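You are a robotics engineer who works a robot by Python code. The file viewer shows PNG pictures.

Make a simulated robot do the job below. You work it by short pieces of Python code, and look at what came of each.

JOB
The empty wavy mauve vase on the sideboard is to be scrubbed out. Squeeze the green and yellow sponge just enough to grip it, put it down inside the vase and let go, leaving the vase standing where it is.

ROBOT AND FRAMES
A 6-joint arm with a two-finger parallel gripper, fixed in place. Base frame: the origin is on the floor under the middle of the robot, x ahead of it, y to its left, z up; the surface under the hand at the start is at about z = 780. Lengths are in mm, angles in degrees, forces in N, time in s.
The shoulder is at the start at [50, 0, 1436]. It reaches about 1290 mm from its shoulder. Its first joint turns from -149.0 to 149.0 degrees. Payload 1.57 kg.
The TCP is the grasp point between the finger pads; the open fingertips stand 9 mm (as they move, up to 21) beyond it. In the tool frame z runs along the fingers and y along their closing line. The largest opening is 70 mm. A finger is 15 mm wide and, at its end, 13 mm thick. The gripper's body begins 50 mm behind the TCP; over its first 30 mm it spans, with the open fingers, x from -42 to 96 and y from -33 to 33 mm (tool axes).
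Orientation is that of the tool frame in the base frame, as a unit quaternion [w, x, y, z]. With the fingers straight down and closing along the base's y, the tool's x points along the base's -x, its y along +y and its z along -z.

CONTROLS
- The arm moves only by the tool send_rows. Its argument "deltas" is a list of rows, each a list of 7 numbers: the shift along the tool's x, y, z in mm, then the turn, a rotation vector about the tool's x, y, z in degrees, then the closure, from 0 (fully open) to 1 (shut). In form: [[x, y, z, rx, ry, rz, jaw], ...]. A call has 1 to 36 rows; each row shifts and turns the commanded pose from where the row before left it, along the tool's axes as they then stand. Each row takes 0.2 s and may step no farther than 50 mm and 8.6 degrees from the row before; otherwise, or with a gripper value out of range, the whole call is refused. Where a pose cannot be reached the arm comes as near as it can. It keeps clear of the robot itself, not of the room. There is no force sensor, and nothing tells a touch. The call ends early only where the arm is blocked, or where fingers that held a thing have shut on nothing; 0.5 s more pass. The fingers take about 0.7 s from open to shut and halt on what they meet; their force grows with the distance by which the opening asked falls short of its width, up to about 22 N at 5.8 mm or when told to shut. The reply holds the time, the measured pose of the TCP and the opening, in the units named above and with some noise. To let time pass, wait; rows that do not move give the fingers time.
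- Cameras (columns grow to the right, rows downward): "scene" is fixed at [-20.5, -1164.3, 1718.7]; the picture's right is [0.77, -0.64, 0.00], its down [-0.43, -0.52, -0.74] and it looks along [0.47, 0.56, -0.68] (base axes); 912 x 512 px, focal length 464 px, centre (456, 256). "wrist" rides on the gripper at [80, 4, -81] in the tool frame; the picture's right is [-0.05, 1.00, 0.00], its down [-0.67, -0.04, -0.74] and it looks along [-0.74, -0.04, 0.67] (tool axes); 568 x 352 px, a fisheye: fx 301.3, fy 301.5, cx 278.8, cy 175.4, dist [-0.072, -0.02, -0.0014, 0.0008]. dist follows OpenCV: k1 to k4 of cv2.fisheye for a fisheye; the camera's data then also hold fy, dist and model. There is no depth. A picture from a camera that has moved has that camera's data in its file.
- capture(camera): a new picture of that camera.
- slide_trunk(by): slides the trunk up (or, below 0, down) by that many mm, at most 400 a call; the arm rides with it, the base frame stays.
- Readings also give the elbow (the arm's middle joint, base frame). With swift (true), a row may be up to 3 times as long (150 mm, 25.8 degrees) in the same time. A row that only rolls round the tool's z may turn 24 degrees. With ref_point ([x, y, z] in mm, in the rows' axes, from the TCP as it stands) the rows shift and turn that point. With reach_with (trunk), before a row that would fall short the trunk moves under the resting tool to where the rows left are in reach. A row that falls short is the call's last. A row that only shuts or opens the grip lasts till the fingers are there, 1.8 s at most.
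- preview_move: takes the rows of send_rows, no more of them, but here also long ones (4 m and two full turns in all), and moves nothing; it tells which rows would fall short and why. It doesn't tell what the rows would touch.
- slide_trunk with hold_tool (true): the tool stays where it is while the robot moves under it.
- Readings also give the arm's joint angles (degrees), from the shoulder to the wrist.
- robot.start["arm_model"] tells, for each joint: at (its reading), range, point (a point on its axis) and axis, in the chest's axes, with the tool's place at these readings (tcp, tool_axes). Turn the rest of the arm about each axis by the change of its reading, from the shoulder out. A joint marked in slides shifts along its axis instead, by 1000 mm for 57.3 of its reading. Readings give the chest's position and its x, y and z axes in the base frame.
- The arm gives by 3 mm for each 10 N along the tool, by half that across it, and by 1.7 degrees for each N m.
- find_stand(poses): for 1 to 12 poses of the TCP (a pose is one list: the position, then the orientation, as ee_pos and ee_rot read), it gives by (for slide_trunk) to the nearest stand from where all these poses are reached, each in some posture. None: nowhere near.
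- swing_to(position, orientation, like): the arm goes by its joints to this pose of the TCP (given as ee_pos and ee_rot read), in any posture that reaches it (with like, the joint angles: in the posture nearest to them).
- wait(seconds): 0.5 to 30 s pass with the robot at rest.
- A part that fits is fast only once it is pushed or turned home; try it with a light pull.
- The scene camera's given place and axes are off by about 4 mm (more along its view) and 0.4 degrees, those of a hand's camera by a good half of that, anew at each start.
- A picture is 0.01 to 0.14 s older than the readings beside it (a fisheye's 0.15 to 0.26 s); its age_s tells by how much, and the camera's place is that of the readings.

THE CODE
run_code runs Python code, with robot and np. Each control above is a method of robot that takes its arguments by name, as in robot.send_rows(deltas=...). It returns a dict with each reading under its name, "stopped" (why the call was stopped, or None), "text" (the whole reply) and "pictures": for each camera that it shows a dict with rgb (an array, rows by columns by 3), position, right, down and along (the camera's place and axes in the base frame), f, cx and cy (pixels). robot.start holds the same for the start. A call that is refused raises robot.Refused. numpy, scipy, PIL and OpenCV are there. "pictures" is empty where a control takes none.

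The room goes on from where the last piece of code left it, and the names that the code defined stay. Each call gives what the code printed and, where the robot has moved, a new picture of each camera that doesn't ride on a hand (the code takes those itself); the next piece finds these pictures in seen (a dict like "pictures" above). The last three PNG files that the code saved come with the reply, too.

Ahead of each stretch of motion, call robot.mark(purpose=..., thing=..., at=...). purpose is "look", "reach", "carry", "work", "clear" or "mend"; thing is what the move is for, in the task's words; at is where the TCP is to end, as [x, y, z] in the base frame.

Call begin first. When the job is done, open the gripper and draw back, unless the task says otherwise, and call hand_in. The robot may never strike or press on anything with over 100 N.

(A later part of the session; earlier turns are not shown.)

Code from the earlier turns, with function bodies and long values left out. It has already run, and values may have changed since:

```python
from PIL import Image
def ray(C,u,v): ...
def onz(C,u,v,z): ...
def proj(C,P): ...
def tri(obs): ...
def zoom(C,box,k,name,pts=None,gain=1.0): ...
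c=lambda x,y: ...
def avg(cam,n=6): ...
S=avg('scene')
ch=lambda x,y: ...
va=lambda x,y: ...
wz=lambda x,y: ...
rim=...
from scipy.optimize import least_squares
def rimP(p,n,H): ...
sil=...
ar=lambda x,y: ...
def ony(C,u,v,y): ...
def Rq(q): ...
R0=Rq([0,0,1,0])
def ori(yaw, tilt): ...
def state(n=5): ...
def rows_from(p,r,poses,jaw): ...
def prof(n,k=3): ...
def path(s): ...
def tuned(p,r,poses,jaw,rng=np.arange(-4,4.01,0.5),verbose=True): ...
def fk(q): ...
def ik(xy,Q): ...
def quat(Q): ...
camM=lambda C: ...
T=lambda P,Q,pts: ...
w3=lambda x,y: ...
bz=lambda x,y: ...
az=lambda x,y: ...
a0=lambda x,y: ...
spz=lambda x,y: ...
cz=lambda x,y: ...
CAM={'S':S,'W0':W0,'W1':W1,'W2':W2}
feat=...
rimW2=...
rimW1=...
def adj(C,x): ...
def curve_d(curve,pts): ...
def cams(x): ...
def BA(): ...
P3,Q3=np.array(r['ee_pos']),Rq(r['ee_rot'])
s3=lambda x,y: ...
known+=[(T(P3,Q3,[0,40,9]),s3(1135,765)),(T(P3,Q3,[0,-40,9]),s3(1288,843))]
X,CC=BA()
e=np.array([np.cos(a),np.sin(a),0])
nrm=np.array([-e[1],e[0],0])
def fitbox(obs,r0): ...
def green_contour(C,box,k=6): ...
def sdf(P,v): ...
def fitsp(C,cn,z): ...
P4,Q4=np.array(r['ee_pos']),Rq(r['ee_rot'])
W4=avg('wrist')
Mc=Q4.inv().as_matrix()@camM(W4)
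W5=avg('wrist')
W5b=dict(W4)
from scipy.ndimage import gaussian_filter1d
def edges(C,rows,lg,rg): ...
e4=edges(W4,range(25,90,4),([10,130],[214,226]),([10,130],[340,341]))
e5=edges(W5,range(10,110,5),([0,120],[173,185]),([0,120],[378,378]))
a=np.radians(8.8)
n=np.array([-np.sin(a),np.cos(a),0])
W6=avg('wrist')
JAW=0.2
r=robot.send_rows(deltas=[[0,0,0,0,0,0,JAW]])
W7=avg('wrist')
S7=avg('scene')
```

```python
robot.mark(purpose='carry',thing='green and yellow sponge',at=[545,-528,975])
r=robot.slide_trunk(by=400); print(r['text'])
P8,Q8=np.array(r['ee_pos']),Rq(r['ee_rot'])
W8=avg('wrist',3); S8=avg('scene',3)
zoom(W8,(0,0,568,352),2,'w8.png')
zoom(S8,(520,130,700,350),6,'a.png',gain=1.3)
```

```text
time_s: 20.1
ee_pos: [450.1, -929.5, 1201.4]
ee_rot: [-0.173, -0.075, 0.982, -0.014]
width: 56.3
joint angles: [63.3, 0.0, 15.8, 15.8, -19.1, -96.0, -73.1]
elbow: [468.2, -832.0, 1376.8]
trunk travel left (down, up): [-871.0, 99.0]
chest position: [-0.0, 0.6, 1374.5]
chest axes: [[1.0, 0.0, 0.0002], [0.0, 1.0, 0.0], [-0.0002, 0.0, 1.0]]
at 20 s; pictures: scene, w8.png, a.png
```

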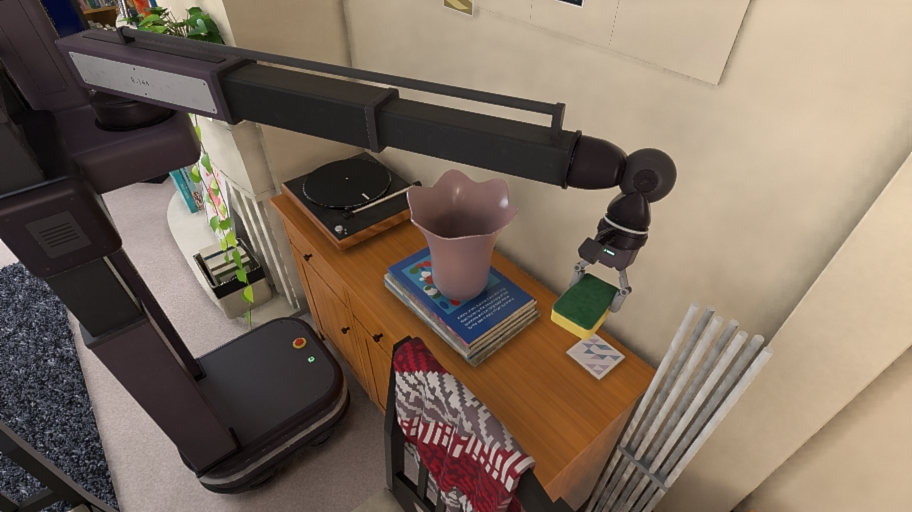

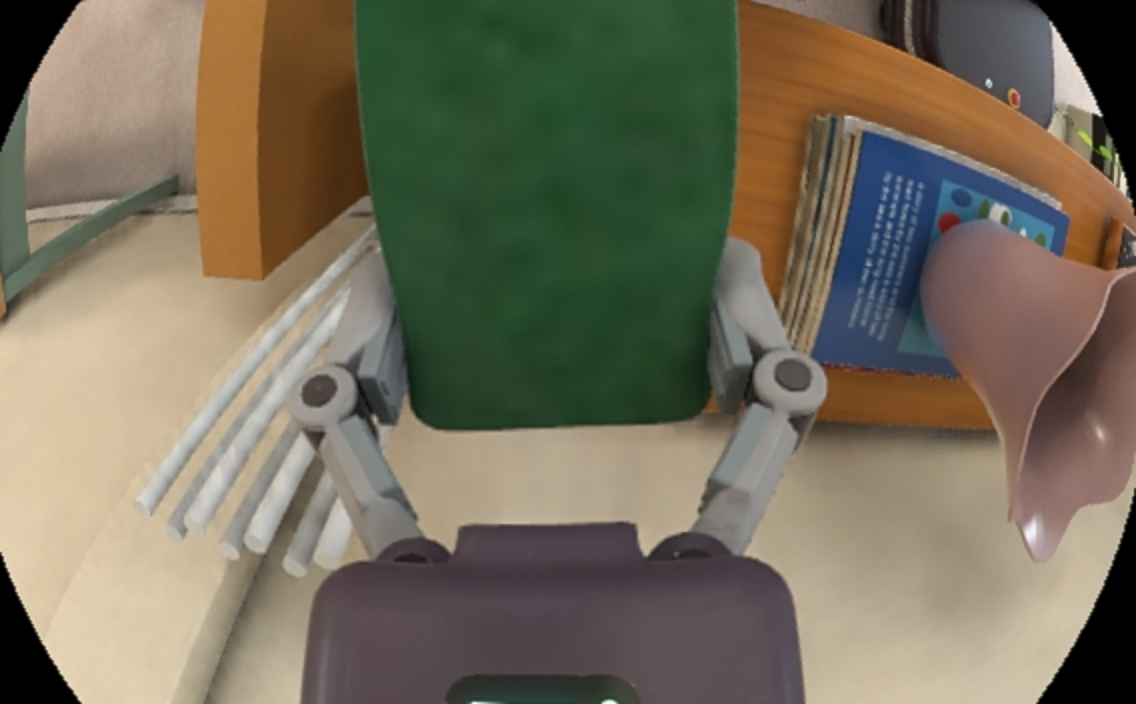

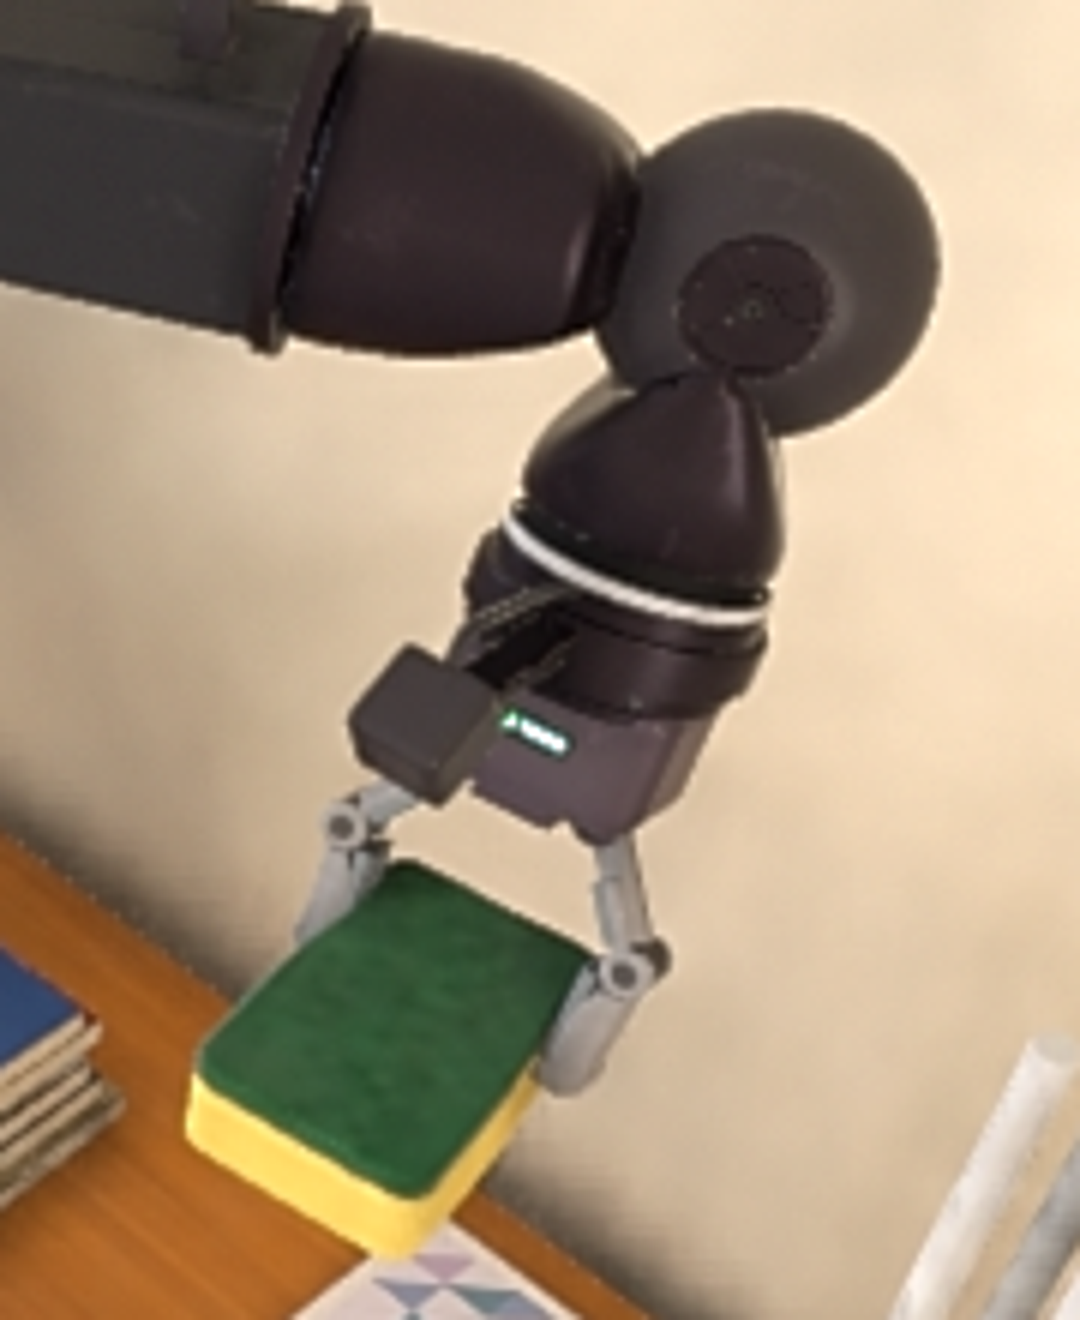

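```python
Ct0=dict(W4); Ct0['position']=np.array([80.5,3.8,-80.2]); Ct0['right'],Ct0['down'],Ct0['along']=Mc.T
fing=[([7.5,-35,9],w3(566,408)),([7.5,35,9],w3(1101,387)),([-7.5,-35,9],w3(590,487)),([-7.5,35,9],w3(1085,467))]
s8=lambda x,y:(520+x/6,130+y/6)
rimW3=np.array([w3(*p) for p in [(1680,352),(1650,344),(1600,360),(1565,410),(1530,465),(1497,515),(1478,570),(1466,640),(1460,690),(1480,715),(1500,755),(1520,770),(1545,750),(1570,708),(1600,696),(1635,688),(1655,655),(1665,590),(1685,545),(1683,410)]])
known2=known+[(T(P8,Q8,[0,0,-186]),s8(768,274)),(T(P3,Q3,[0,0,-186]),s3(1383,405)),(T(P3,Q3,[9,45.3,-28]),s3(1144,696)),(T(P3,Q3,[9,-45.3,-28]),s3(1324,783))]
def BA2():
    nw=len(CAM)-1; o=19+6*nw
    def res(x):
        C=cams(x); e=[x[:3]/4,x[3:6]/.35,x[6:9]/2,x[9:12]/.2,x[19:o]/np.tile([.8,.8,.8,.12,.12,.12],nw)]
        rp=rimP(x[12:18],6,x[18])
        e+=[curve_d(proj(C['S'],rp),rim)/.8]+[curve_d(proj(C[k],rp),q)/1.2 for k,q in (('W1',rimW1),('W2',rimW2),('W3',rimW3))]
        for P,uv in known2: e.append((proj(C['S'],P)[0]-uv)/.7)
        Ct=adj(Ct0,x[6:12])
        for P,uv in fing: e.append((proj(Ct,P)[0]-uv)/[1.5,3])
        for i,(k,ob) in enumerate(feat.items()):
            for cn,uv in ob.items(): e.append((proj(C[cn],x[o+3*i:o+3*i+3])[0]-uv)/.5)
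        return np.concatenate(e)
    s=least_squares(res,X,loss='soft_l1'); x=s.x
    with np.printoptions(precision=2): print('cost',s.cost,'scene',x[:6],'wrist',x[6:12],'\nvase',x[12:19])
    return x,cams(x)
X,CC=BA2(); SC=CC['S']; VC=X[12:14]
# scene views in the tool frame
def intool(C,P,Q):
    D=dict(C); D['position']=Q.inv().apply(C['position']-P); D['right'],D['down'],D['along']=(Q.inv().as_matrix()@camM(C)).T; return D
import itertools
cambox=np.array([Ct0['position']+Mc@np.array([sx*13.5,sy*13.5,sz]) for sx,sy,sz in itertools.product((-1,1),(-1,1),(-3,-27))])
print(cambox)
def spongepts(ang=20,along=26,top=7):
    a=np.radians(ang); h=np.array([np.cos(a),0,np.sin(a)]); up=np.array([np.sin(a),0,-np.cos(a)]); out=[]
    for sx,sy in itertools.product((-1,1),(-1,1)):
        for t in np.radians([0,30,60,90]):
            for zz in (top,top-30): out.append(h*(along+sx*(47.2-8+8*np.cos(t)))+np.array([0,sy*(32-8+8*np.sin(t)),0])+up*zz)
    return np.array(out)
wc=T(P8,Q8,[0,0,-186]); tt=np.linspace(0,2*np.pi,30)
fl=wc-e*100+43*(np.outer(np.cos(tt),nrm)+np.outer(np.sin(tt),[0,0,1]))
zoom(S8,(520,120,700,350),6,'a.png',np.r_[proj(SC,T(P8,Q8,cambox)),proj(SC,T(P8,Q8,spongepts())),proj(SC,fl)],gain=1.3)
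zoom(S,(300,0,390,80),12,'b.png',proj(SC,T(np.array([595,1.7,1250]),R0,cambox)),gain=1.5)
sp=np.array([va(*p) for p in sil]); t=np.linspace(0,len(sp)-1,400); spd=np.c_[np.interp(t,range(len(sp)),sp[:,0]),np.interp(t,range(len(sp)),sp[:,1])]
PROF=[]
for z in np.arange(850,1105,10.):
    d=np.linalg.norm(np.array([onz(SC,*p,z)[:2] for p in spd])-VC,axis=1); PROF.append((z,d[:200].min(),d[200:].min()))
PROF=np.array(PROF); print(PROF.T)
```

```text
cost 28.78108929407896 scene [-2.76  3.02 -1.76 -0.1  -0.14 -0.28] wrist [ 1.12 -0.66  0.24 -0.16 -0.07  0.12] 
vase [ 518.68 -530.82  118.46    8.22   11.53    0.   1106.37]
[[  92.4   -9.1  -72.1]
 [ 110.3   -8.2  -88.1]
 [  74.4  -10.   -92.3]
 [  92.3   -9.1 -108.3]
 [  91.    17.9  -72.1]
 [ 108.9   18.8  -88.1]
 [  73.    16.9  -92.3]
 [  90.9   17.9 -108.3]]
[[ 850.   860.   870.   880.   890.   900.   910.   920.   930.   940.
   950.   960.   970.   980.   990.  1000.  1010.  1020.  1030.  1040.
  1050.  1060.  1070.  1080.  1090.  1100. ]
 [  57.6   65.    68.2   70.1   71.4   71.5   71.6   71.7   71.8   71.9
    72.    72.4   73.5   74.5   75.5   77.1   78.6   80.9   83.4   86.1
    90.1   94.7   99.3  104.5  109.9  115.5]
 [  57.2   64.7   69.2   72.3   73.    73.6   73.8   73.8   73.8   74.2
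    74.8   75.3   75.9   77.5   79.5   81.5   83.4   85.3   87.2   89.9
    93.1   96.4  100.3  105.   109.7  114.7]]
at 20 s; pictures: a.png, b.png
```

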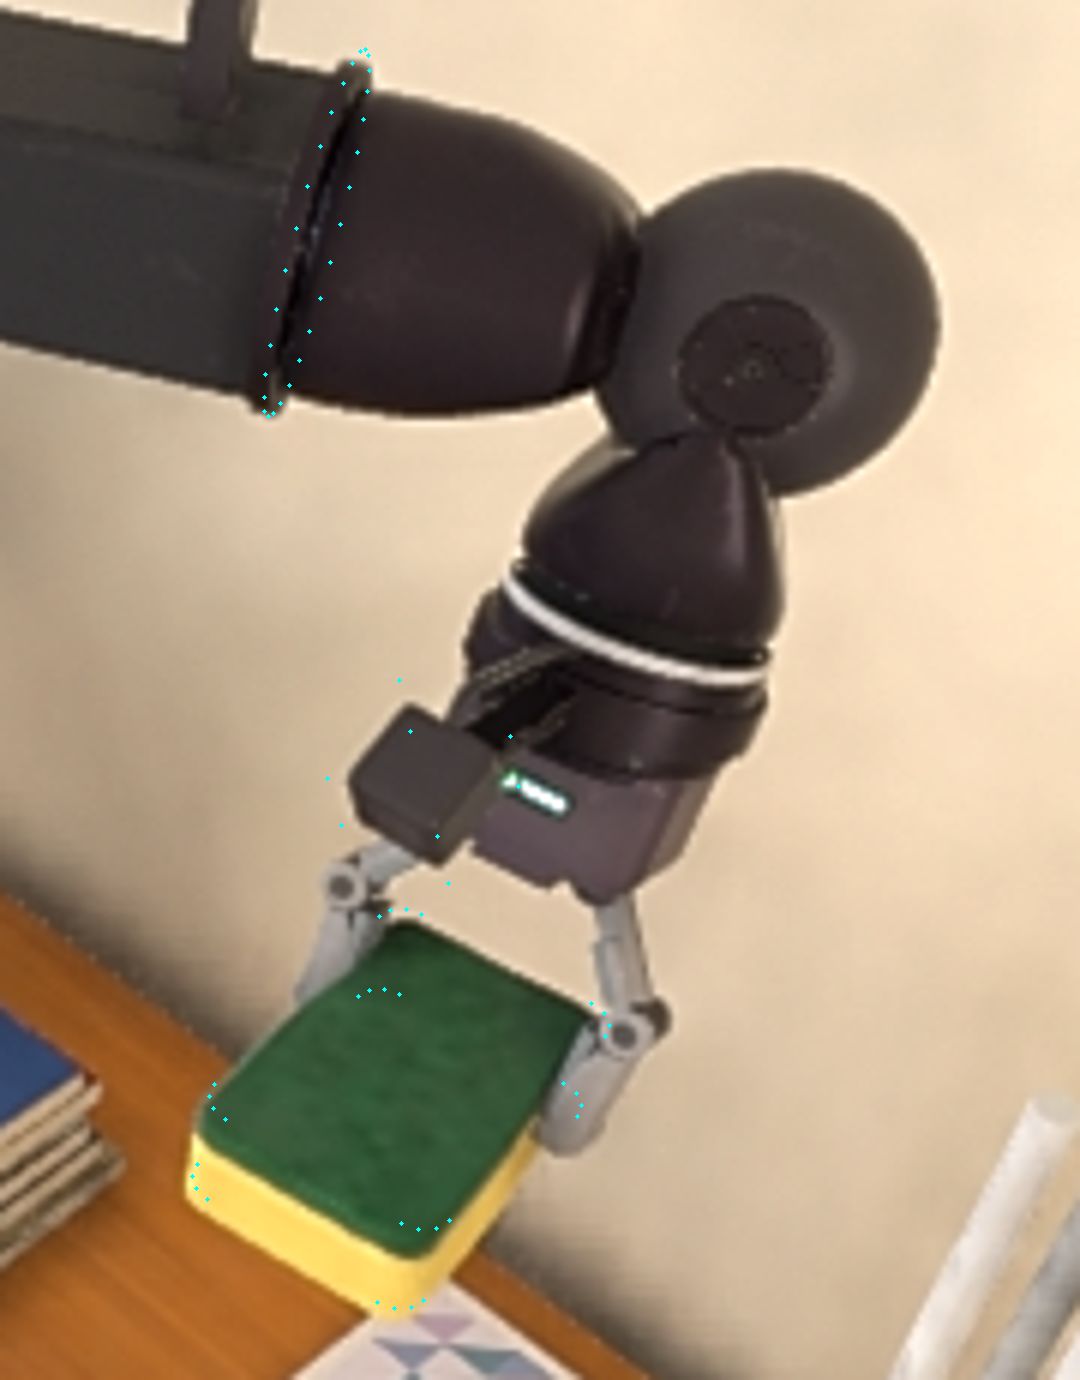

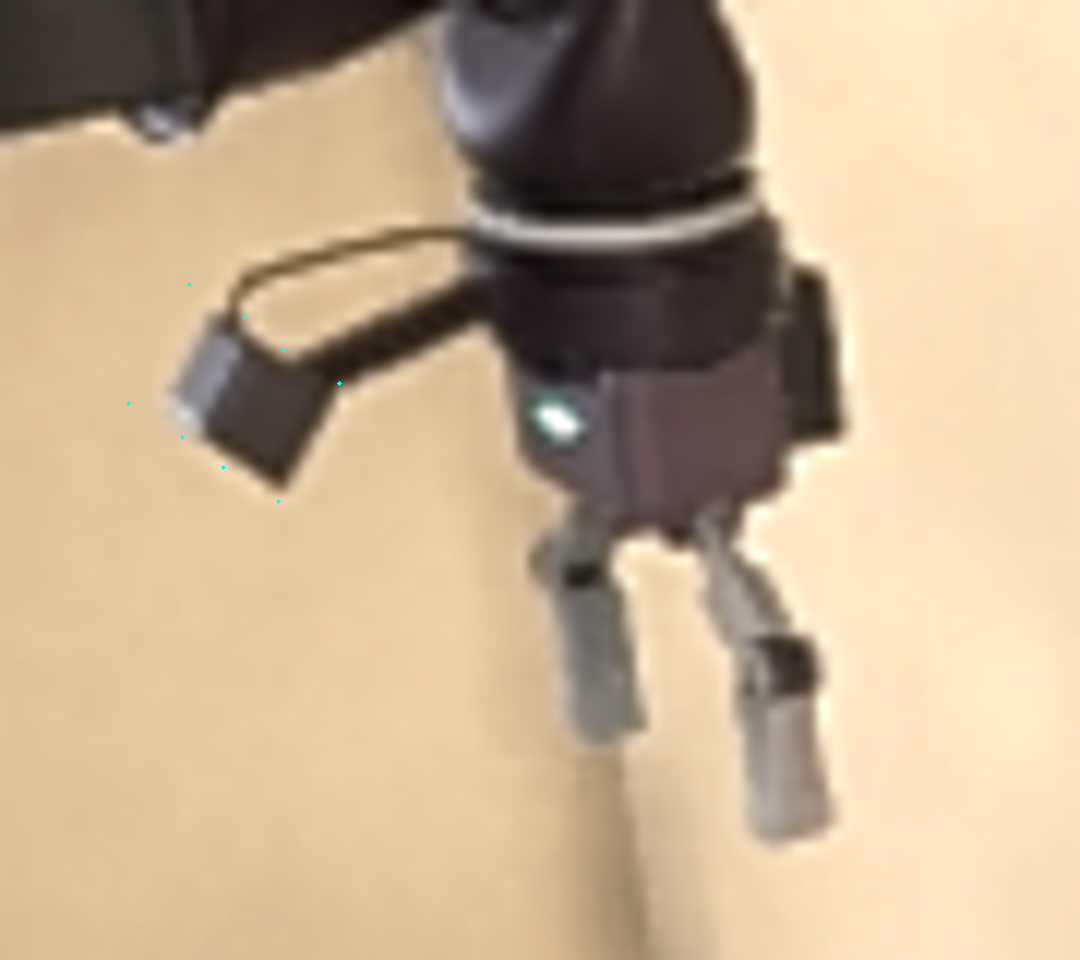

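```python
from scipy.spatial import cKDTree
pz=np.r_[PROF[:,0],1118]; pr=np.r_[PROF[:,1:].mean(1),126.5]
rin=lambda z:np.interp(z,pz,pr)-4.5
ang=np.radians(np.arange(0,360,1.)); VS=[]
for a_ in ang:
    top=X[18]+X[16]*np.cos(6*(a_-X[17]))
    for z in np.linspace(860,top,130): VS.append([VC[0]+rin(z)*np.cos(a_),VC[1]+rin(z)*np.sin(a_),z])
VS=np.r_[np.array(VS),rimP(X[12:18],6,X[18])]; tree=cKDTree(VS)
cambox=np.array([Ct0['position']+Mc@np.array([sx*12,sy*12,sz]) for sx,sy,sz in itertools.product((-1,1),(-1,1),(-2,-25))])
parts={'cam':cambox,'sponge':spongepts(21,27,6),
 'fing':np.array([[sx*8,sy*y,z] for sx in(-1,1) for sy in(-1,1) for y,z in((48,9),(48,-10),(51,-28))]),
 'body':np.array([[-42,sy*16,z] for sy in(-1,1) for z in(-62,-95)]+[[-24,sy*33,-50] for sy in(-1,1)])}
def clear(wxy,cz_,Q):
    wc=np.r_[wxy,cz_]; P=wc+Q.apply([0,0,186]); o={}
    for k,pts in parts.items():
        G=T(P,Q,pts); d=tree.query(G)[0]*np.sign(rin(G[:,2])-np.linalg.norm(G[:,:2]-VC,axis=1)); o[k]=d.min()
    e=np.r_[wxy-[50,0],0]; L=np.linalg.norm(e); e/=L; n=np.array([-e[1],e[0],0]); t=np.linspace(np.pi,2*np.pi,15)
    ring=lambda s,r_:wc-e*s+r_*(np.outer(np.cos(t),n)+np.outer(np.sin(t),[0,0,1]))
    bar=lambda s,w,h:wc-e*s+np.outer(np.linspace(-w,w,15),n)-[0,0,h]
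    sc=L-(391+(L-545)/2)
    G=np.concatenate([ring(s,37) for s in range(50,100,5)]+[ring(s,42) for s in (95,100,107)]+[bar(s,29,29) for s in np.arange(107,sc,4)]+[bar(s,37,39) for s in np.arange(sc,sc+30,4)])
    o['arm']=tree.query(G)[0].min()
    return {k:round(float(v),1) for k,v in o.items()},P,T(P,Q,parts['sponge'])[:,2].min()
for tilt in (0,-4):
  for cz_ in (1170,1160,1155):
    for off in (16,20,24,28,32):
        Q=ori(5,tilt); off_=off+186*np.sin(np.radians(tilt)); wxy=VC+off_*np.array([np.cos(np.radians(5)),np.sin(np.radians(5))])
        print(tilt,cz_,off,*clear(wxy,cz_,Q))
```

```text
0 1170 16 {'cam': 3.7, 'sponge': 8.5, 'fing': 17.0, 'body': 24.1, 'arm': 23.2} [ 534.6 -529.4  984. ] 935.0031679078058
0 1170 20 {'cam': 7.4, 'sponge': 11.9, 'fing': 15.1, 'body': 20.4, 'arm': 23.1} [ 538.6 -529.1  984. ] 935.0031679078058
0 1170 24 {'cam': 10.9, 'sponge': 12.3, 'fing': 13.1, 'body': 16.7, 'arm': 23.1} [ 542.6 -528.7  984. ] 935.0031679078058
0 1170 28 {'cam': 14.5, 'sponge': 8.8, 'fing': 10.8, 'body': 13.1, 'arm': 23.2} [ 546.6 -528.4  984. ] 935.0031679078058
0 1170 32 {'cam': 18.1, 'sponge': 5.3, 'fing': 8.3, 'body': 9.4, 'arm': 23.1} [ 550.6 -528.   984. ] 935.0031679078058
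0 1160 16 {'cam': -0.5, 'sponge': 7.9, 'fing': 16.1, 'body': 21.5, 'arm': 13.3} [ 534.6 -529.4  974. ] 925.0031679078058
0 1160 20 {'cam': 3.4, 'sponge': 11.4, 'fing': 14.2, 'body': 17.8, 'arm': 13.2} [ 538.6 -529.1  974. ] 925.0031679078058
0 1160 24 {'cam': 7.0, 'sponge': 11.6, 'fing': 12.1, 'body': 14.0, 'arm': 13.1} [ 542.6 -528.7  974. ] 925.0031679078058
0 1160 28 {'cam': 10.7, 'sponge': 8.1, 'fing': 9.8, 'body': 10.3, 'arm': 13.2} [ 546.6 -528.4  974. ] 925.0031679078058
0 1160 32 {'cam': 14.3, 'sponge': 4.5, 'fing': 7.3, 'body': 6.5, 'arm': 13.1} [ 550.6 -528.   974. ] 925.0031679078058
0 1155 16 {'cam': -2.2, 'sponge': 7.7, 'fing': 15.7, 'body': 20.4, 'arm': 8.3} [ 534.6 -529.4  969. ] 920.0031679078058
0 1155 20 {'cam': 1.6, 'sponge': 11.2, 'fing': 13.8, 'body': 16.6, 'arm': 8.2} [ 538.6 -529.1  969. ] 920.0031679078058
0 1155 24 {'cam': 5.3, 'sponge': 11.4, 'fing': 11.7, 'body': 12.8, 'arm': 8.1} [ 542.6 -528.7  969. ] 920.0031679078058
0 1155 28 {'cam': 8.9, 'sponge': 7.8, 'fing': 9.4, 'body': 9.0, 'arm': 8.2} [ 546.6 -528.4  969. ] 920.0031679078058
0 1155 32 {'cam': 12.5, 'sponge': 4.3, 'fing': 6.9, 'body': 5.2, 'arm': 8.1} [ 550.6 -528.   969. ] 920.0031679078058
-4 1170 16 {'cam': -4.5, 'sponge': 9.5, 'fing': 16.9, 'body': 29.1, 'arm': 19.7} [ 534.6 -529.4  984.5] 931.3434247416333
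-4 1170 20 {'cam': -1.3, 'sponge': 13.1, 'fing': 15.0, 'body': 25.5, 'arm': 21.3} [ 538.6 -529.1  984.5] 931.3434247416333
-4 1170 24 {'cam': 2.9, 'sponge': 11.6, 'fing': 12.8, 'body': 21.9, 'arm': 22.9} [ 542.6 -528.7  984.5] 931.3434247416333
-4 1170 28 {'cam': 6.5, 'sponge': 8.1, 'fing': 10.5, 'body': 18.2, 'arm': 23.2} [ 546.6 -528.4  984.5] 931.3434247416333
-4 1170 32 {'cam': 10.1, 'sponge': 4.5, 'fing': 8.0, 'body': 14.5, 'arm': 23.1} [ 550.6 -528.   984.5] 931.3434247416333
-4 1160 16 {'cam': -8.3, 'sponge': 9.1, 'fing': 15.9, 'body': 26.4, 'arm': 13.2} [ 534.6 -529.4  974.5] 921.3434247416333
-4 1160 20 {'cam': -4.7, 'sponge': 12.6, 'fing': 14.0, 'body': 22.7, 'arm': 13.2} [ 538.6 -529.1  974.5] 921.3434247416333
-4 1160 24 {'cam': -1.3, 'sponge': 10.8, 'fing': 11.8, 'body': 19.0, 'arm': 13.1} [ 542.6 -528.7  974.5] 921.3434247416333
-4 1160 28 {'cam': 2.8, 'sponge': 7.3, 'fing': 9.5, 'body': 15.3, 'arm': 13.2} [ 546.6 -528.4  974.5] 921.3434247416333
-4 1160 32 {'cam': 6.4, 'sponge': 3.7, 'fing': 7.0, 'body': 11.5, 'arm': 13.1} [ 550.6 -528.   974.5] 921.3434247416333
-4 1155 16 {'cam': -10.1, 'sponge': 8.9, 'fing': 15.5, 'body': 25.2, 'arm': 8.3} [ 534.6 -529.4  969.5] 916.3434247416333
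-4 1155 20 {'cam': -6.5, 'sponge': 12.4, 'fing': 13.6, 'body': 21.5, 'arm': 8.2} [ 538.6 -529.1  969.5] 916.3434247416333
-4 1155 24 {'cam': -2.8, 'sponge': 10.6, 'fing': 11.4, 'body': 17.7, 'arm': 8.1} [ 542.6 -528.7  969.5] 916.3434247416333
-4 1155 28 {'cam': 1.2, 'sponge': 7.1, 'fing': 9.1, 'body': 14.0, 'arm': 8.2} [ 546.6 -528.4  969.5] 916.3434247416333
-4 1155 32 {'cam': 4.6, 'sponge': 3.5, 'fing': 6.6, 'body': 10.2, 'arm': 8.1} [ 550.6 -528.   969.5] 916.3434247416333
at 20 s; pictures: none, as the robot has not moved
```

```python
Q=ori(5,0.5); txy=VC+26*np.array([np.cos(np.radians(5)),np.sin(np.radians(5))])
j,dz=ik(txy,Q); print(txy,np.array(j),dz)
robot.mark(purpose='carry',thing='green and yellow sponge',at=[float(txy[0]),float(txy[1]),972])
r=robot.swing_to(position=[float(txy[0]),float(txy[1]),1375.6+float(dz)],orientation=quat(Q),like=j); print(r['text'])
P9,Q9=np.array(r['ee_pos']),Rq(r['ee_rot'])
W9=avg('wrist',3); S9=avg('scene',3)
zoom(W9,(0,0,568,352),3,'w9.png',proj(adj(W9,X[6:12]),rimP(X[12:18],6,X[18])[::2]))
zoom(S9,(370,40,550,310),5,'a.png',np.r_[proj(SC,T(P9,Q9,cambox)),proj(SC,T(P9,Q9,parts['sponge'])),proj(SC,rimP(X[12:18],6,X[18])[::6])],gain=1.3)
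print(clear(T(P9,Q9,[0,0,-186])[:2],1158,Q9))
```

```text
[ 544.6 -528.6] [ 46.7   0.    7.    7.   -0.4 -90.3 -51.7] -185.98847555147495
time_s: 22.3
ee_pos: [544.6, -527.7, 1190.4]
ee_rot: [-0.005, -0.044, 0.999, -0.002]
width: 56.3
joint angles: [46.7, 0.0, 7.0, 7.0, -0.6, -90.3, -51.7]
elbow: [478.7, -453.7, 1375.7]
trunk travel left (down, up): [-871.0, 99.0]
chest position: [-0.5, 0.5, 1375.9]
chest axes: [[1.0, 0.0, 0.0], [0.0, 1.0, 0.0], [0.0, 0.0, 1.0]]
({'cam': 9.2, 'sponge': 9.4, 'fing': 10.1, 'body': 10.6, 'arm': 11.1}, array([ 544.6, -527.7,  972. ]), np.float64(923.5482519844142))
at 22 s; pictures: scene, w9.png, a.png
```

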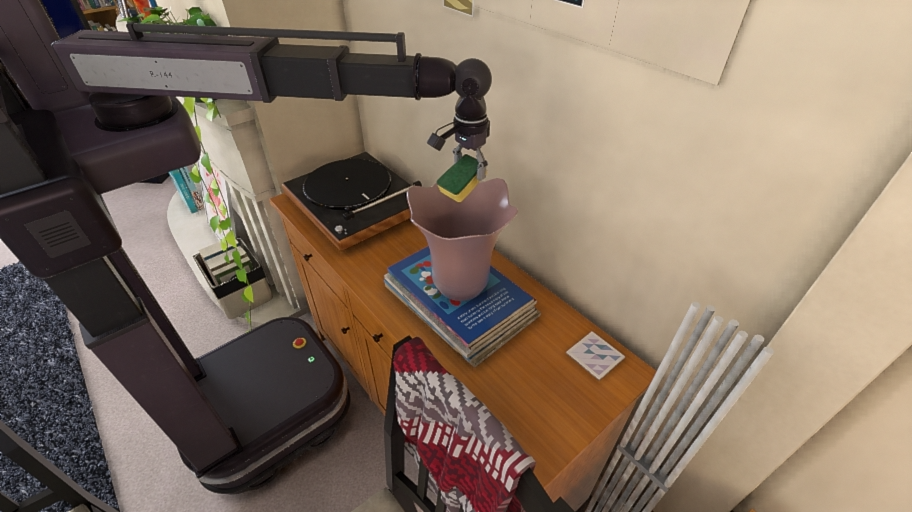

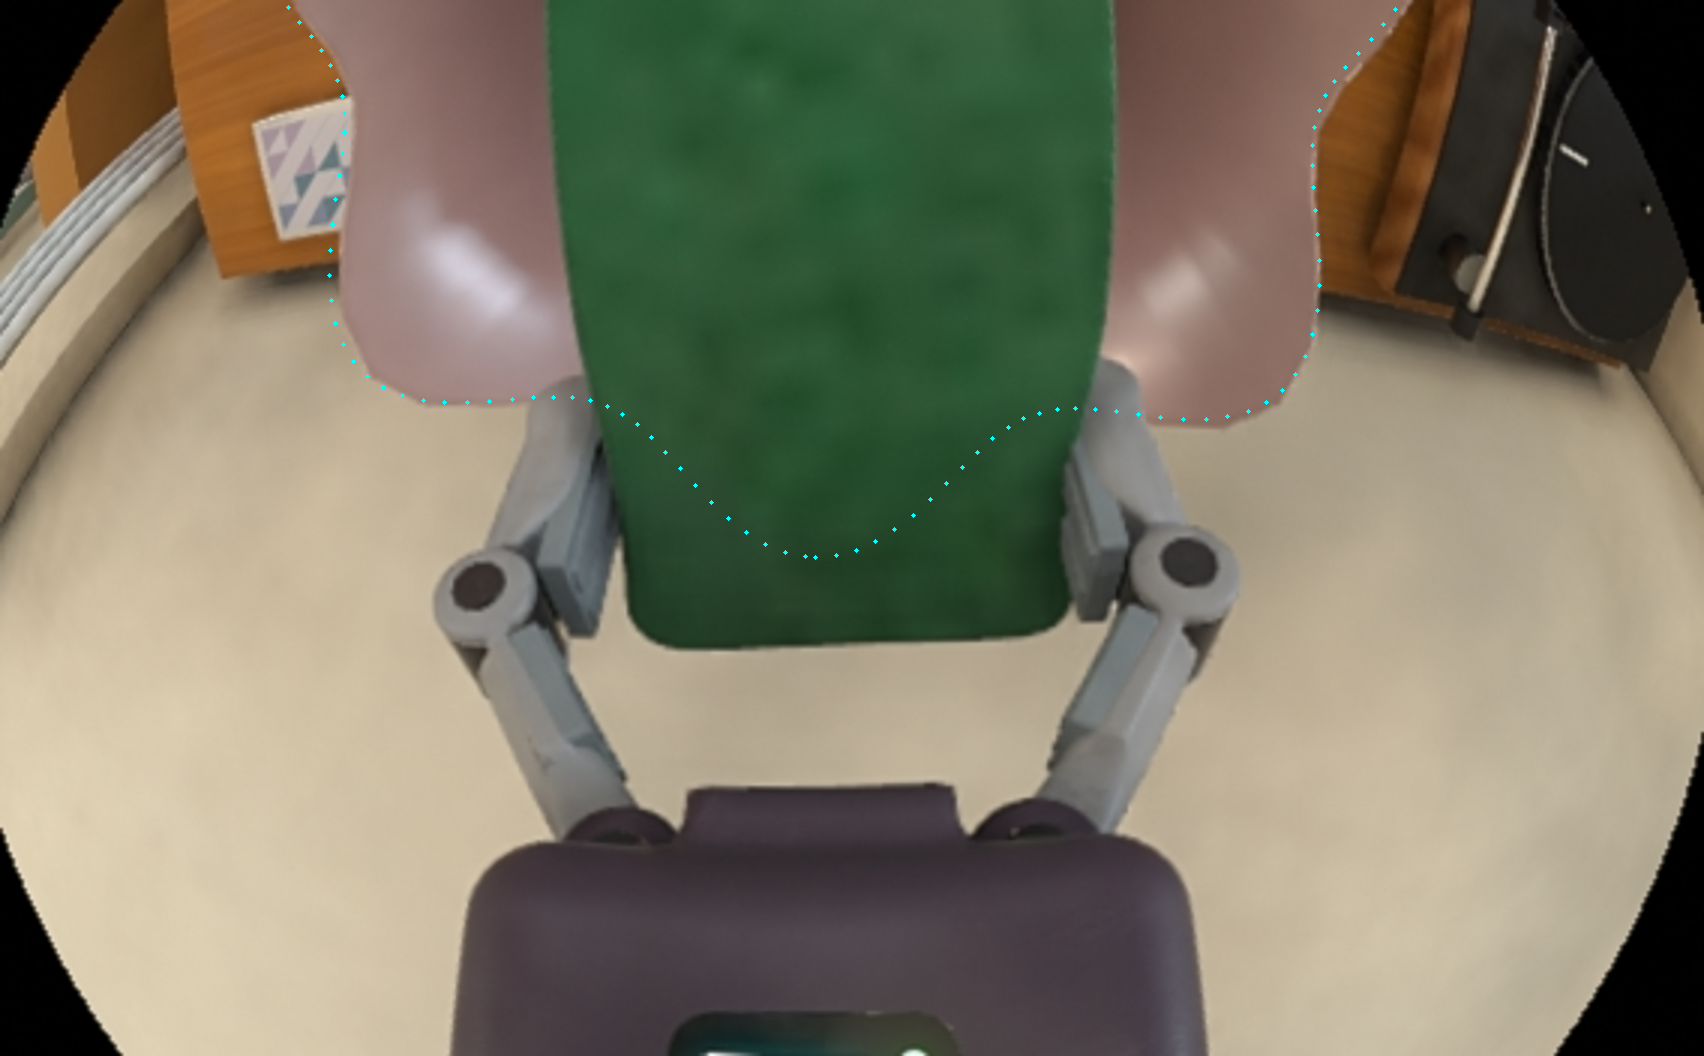

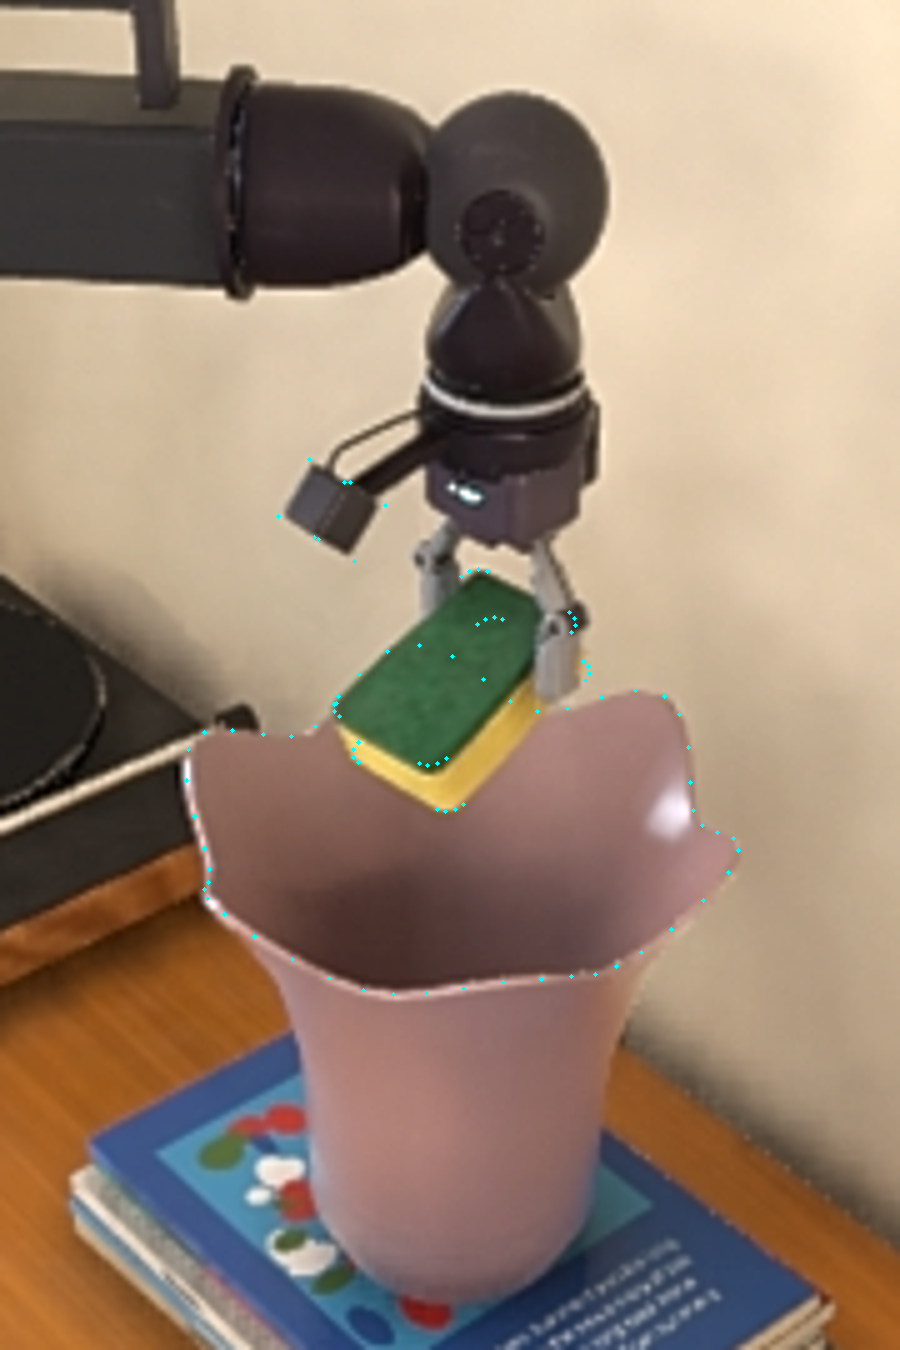

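```python
r=robot.slide_trunk(by=-218); print(r['text'])
P10,Q10=np.array(r['ee_pos']),Rq(r['ee_rot'])
W10=avg('wrist',3); S10=avg('scene',3)
zoom(W10,(0,0,568,352),2,'w10.png')
zoom(S10,(370,110,550,320),6,'a.png',proj(SC,rimP(X[12:18],6,X[18])[::6]),gain=1.4)
```

```text
time_s: 25.1
ee_pos: [543.2, -528.3, 971.1]
ee_rot: [-0.005, -0.044, 0.999, -0.001]
width: 56.3
joint angles: [46.8, 0.0, 7.0, 7.0, -0.6, -90.4, -51.9]
elbow: [477.3, -453.2, 1159.0]
trunk travel left (down, up): [-653.0, 317.0]
chest position: [0.2, 0.5, 1158.2]
chest axes: [[1.0, 0.0, 0.0001], [0.0, 1.0, 0.0], [-0.0001, 0.0, 1.0]]
at 25 s; pictures: scene, w10.png, a.png
```

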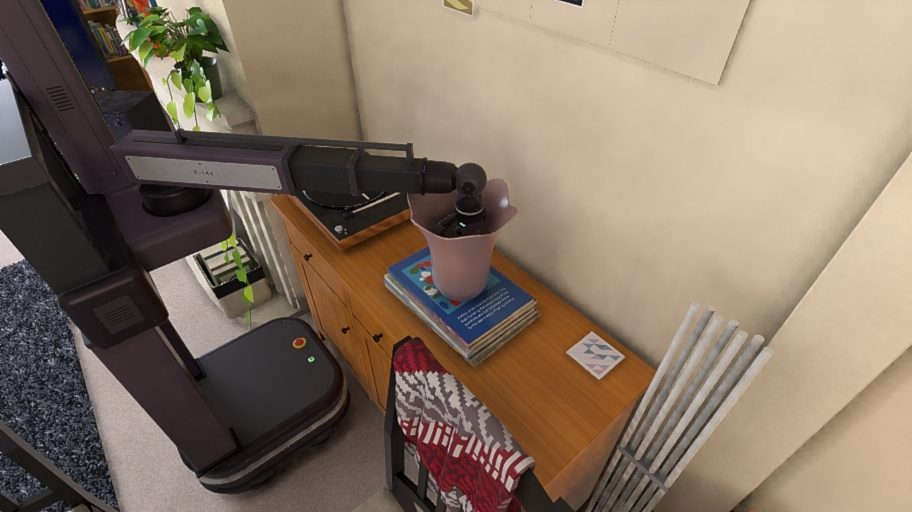

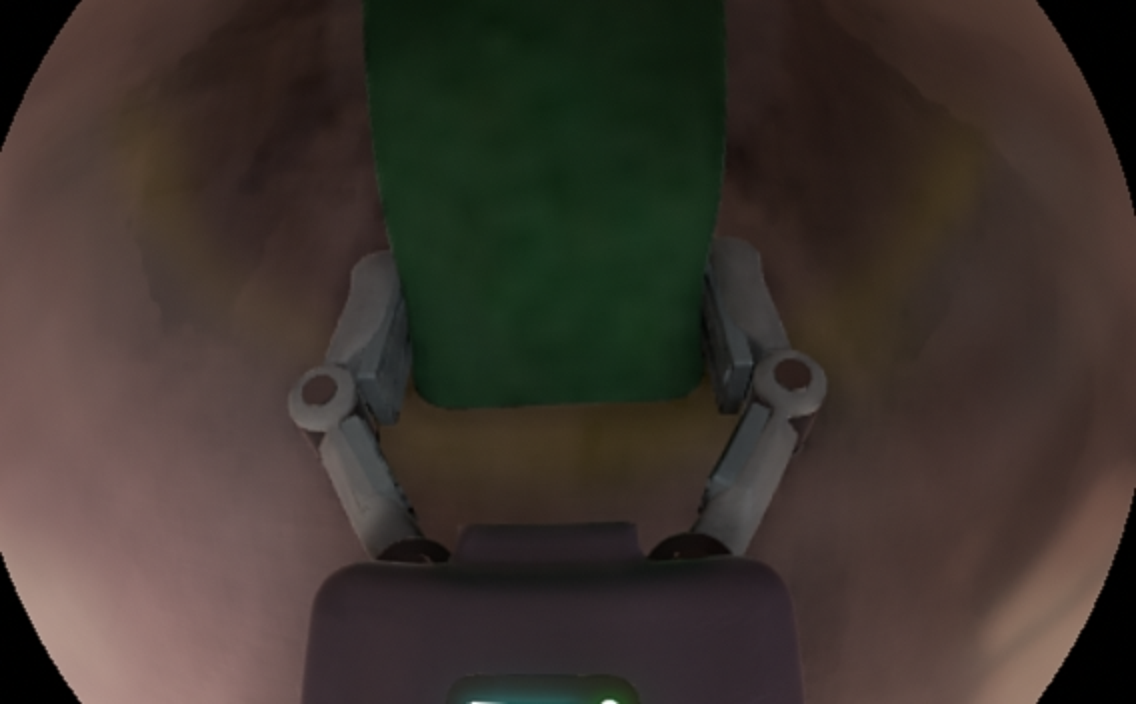

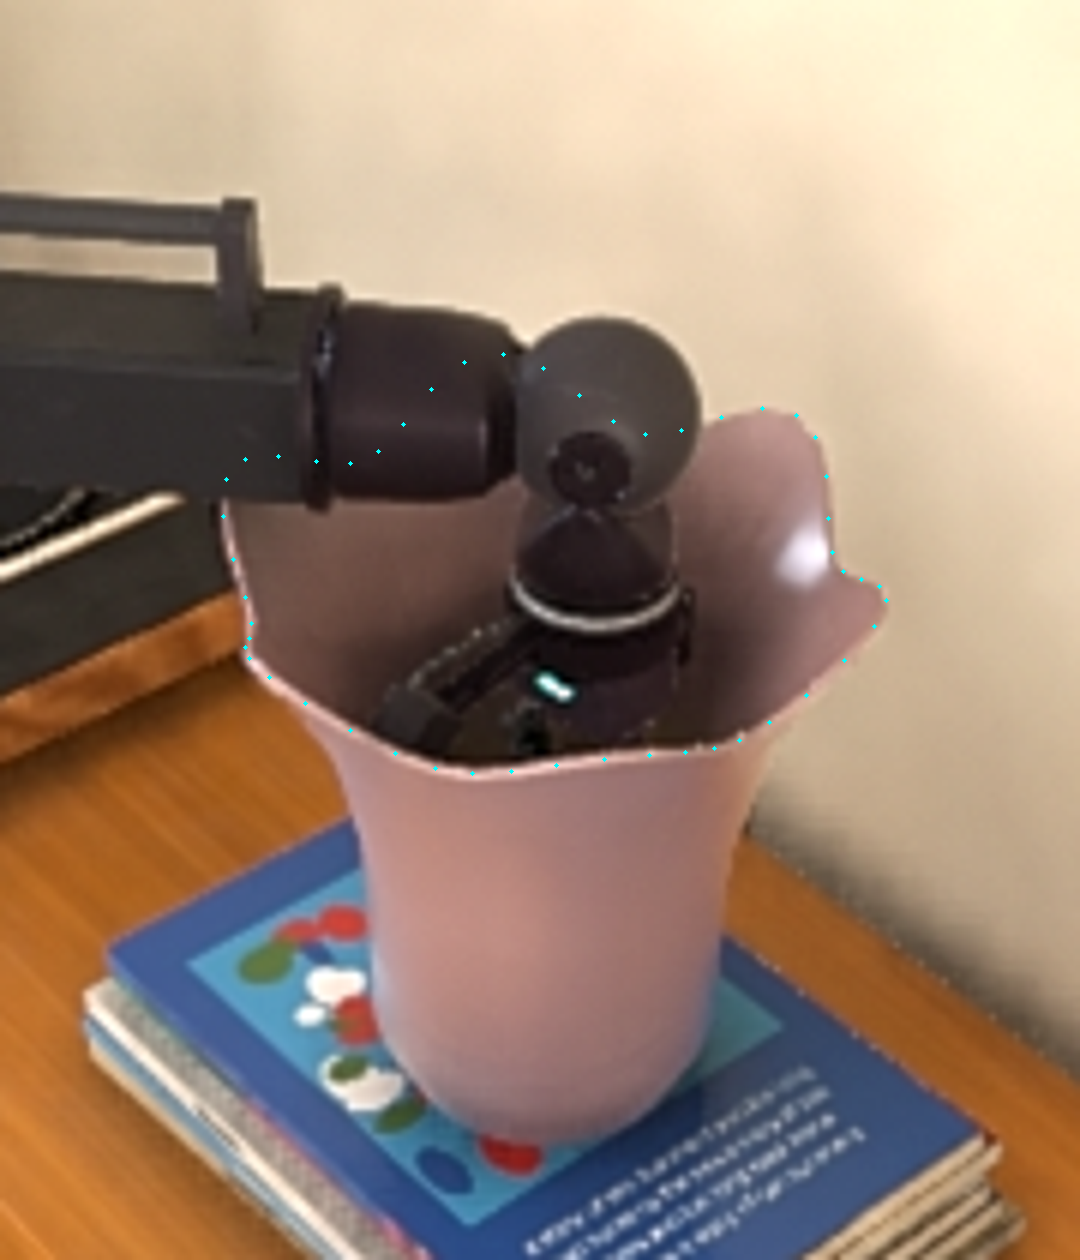

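```python
robot.mark(purpose='clear',thing='green and yellow sponge',at=[544,-528,1272])
r=robot.send_rows(deltas=[[0,0,0,0,0,0,0.1],[0,0,0,0,0,0,0],[0,0,0,0,0,0,0]]); print(r['text'])
W11=avg('wrist',3)
zoom(W11,(0,0,568,352),2,'w11.png',gain=1.6)
```

```text
time_s: 26.3
ee_pos: [543.0, -528.4, 971.6]
ee_rot: [-0.005, -0.044, 0.999, -0.001]
width: 70.1
joint angles: [46.8, 0.0, 7.0, 7.0, -0.6, -90.4, -51.9]
elbow: [477.3, -453.2, 1159.0]
joints allow a turn about the tool's z of: [220.0, -120.0]
trunk travel left (down, up): [-653.0, 317.0]
chest position: [0.2, 0.5, 1158.7]
chest axes: [[1.0, 0.0, 0.0001], [0.0, 1.0, 0.0], [-0.0001, 0.0, 1.0]]
at 26 s; pictures: scene, w11.png
```

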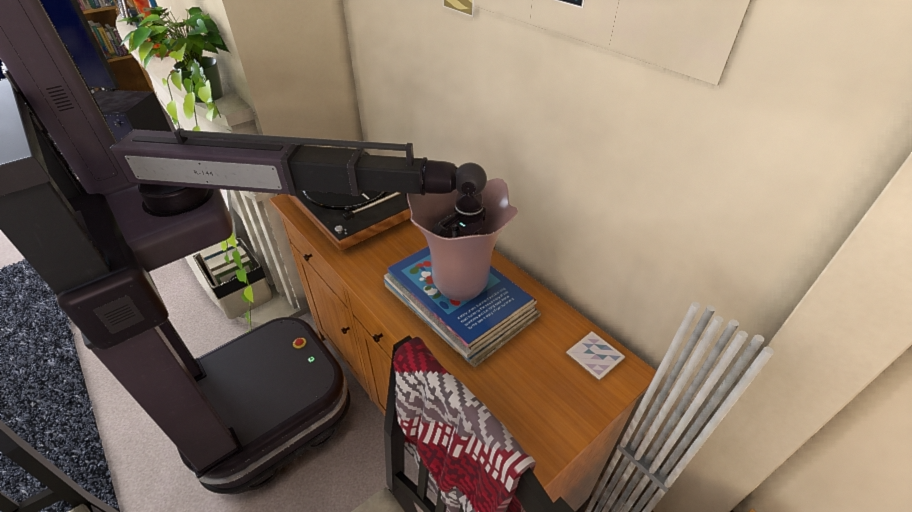

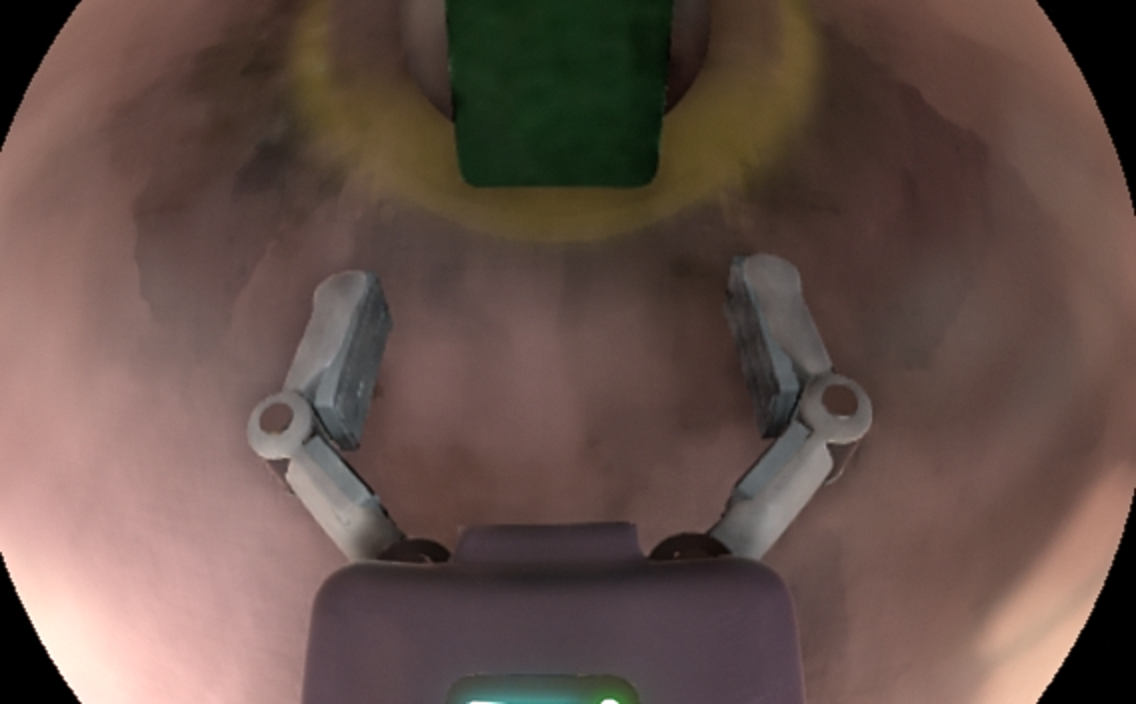

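```python
r=robot.slide_trunk(by=300); print(r['text'])
S12=avg('scene',4); W12=avg('wrist',3)
for z in (880,890,900): print(z,onz(W11,226,40,z),onz(W11,334,40,z))
zoom(S12,(370,140,690,490),3,'a.png',proj(SC,rimP(X[12:18],6,X[18])[::6]))
zoom(W12,(0,0,568,352),2,'w12.png',proj(adj(W12,X[6:12]),rimP(X[12:18],6,X[18])[::3]))
g=S.get('rgb').astype(float); h=S12['rgb'].astype(float); h*=np.median(g[200:,600:])/np.median(h[200:,600:])
Image.fromarray(np.clip(np.abs(g-h)*3,0,255).astype('uint8')).save('diff.png')
```

```text
time_s: 30.1
ee_pos: [545.0, -528.4, 1271.4]
ee_rot: [-0.005, -0.044, 0.999, -0.001]
width: 70.1
joint angles: [46.8, 0.0, 7.0, 7.0, -0.6, -90.4, -51.8]
elbow: [479.2, -454.9, 1459.3]
trunk travel left (down, up): [-953.0, 17.0]
chest position: [0.9, 0.1, 1457.5]
chest axes: [[1.0, 0.0, 0.0], [0.0, 1.0, 0.0001], [0.0, -0.0001, 1.0]]
880 [ 532.3 -561.9  880. ] [ 529.8 -496.1  880. ]
890 [ 528.4 -560.2  890. ] [ 526.  -498.2  890. ]
900 [ 524.4 -558.5  900. ] [ 522.3 -500.3  900. ]
at 30 s; pictures: scene, a.png, w12.png, diff.png
```

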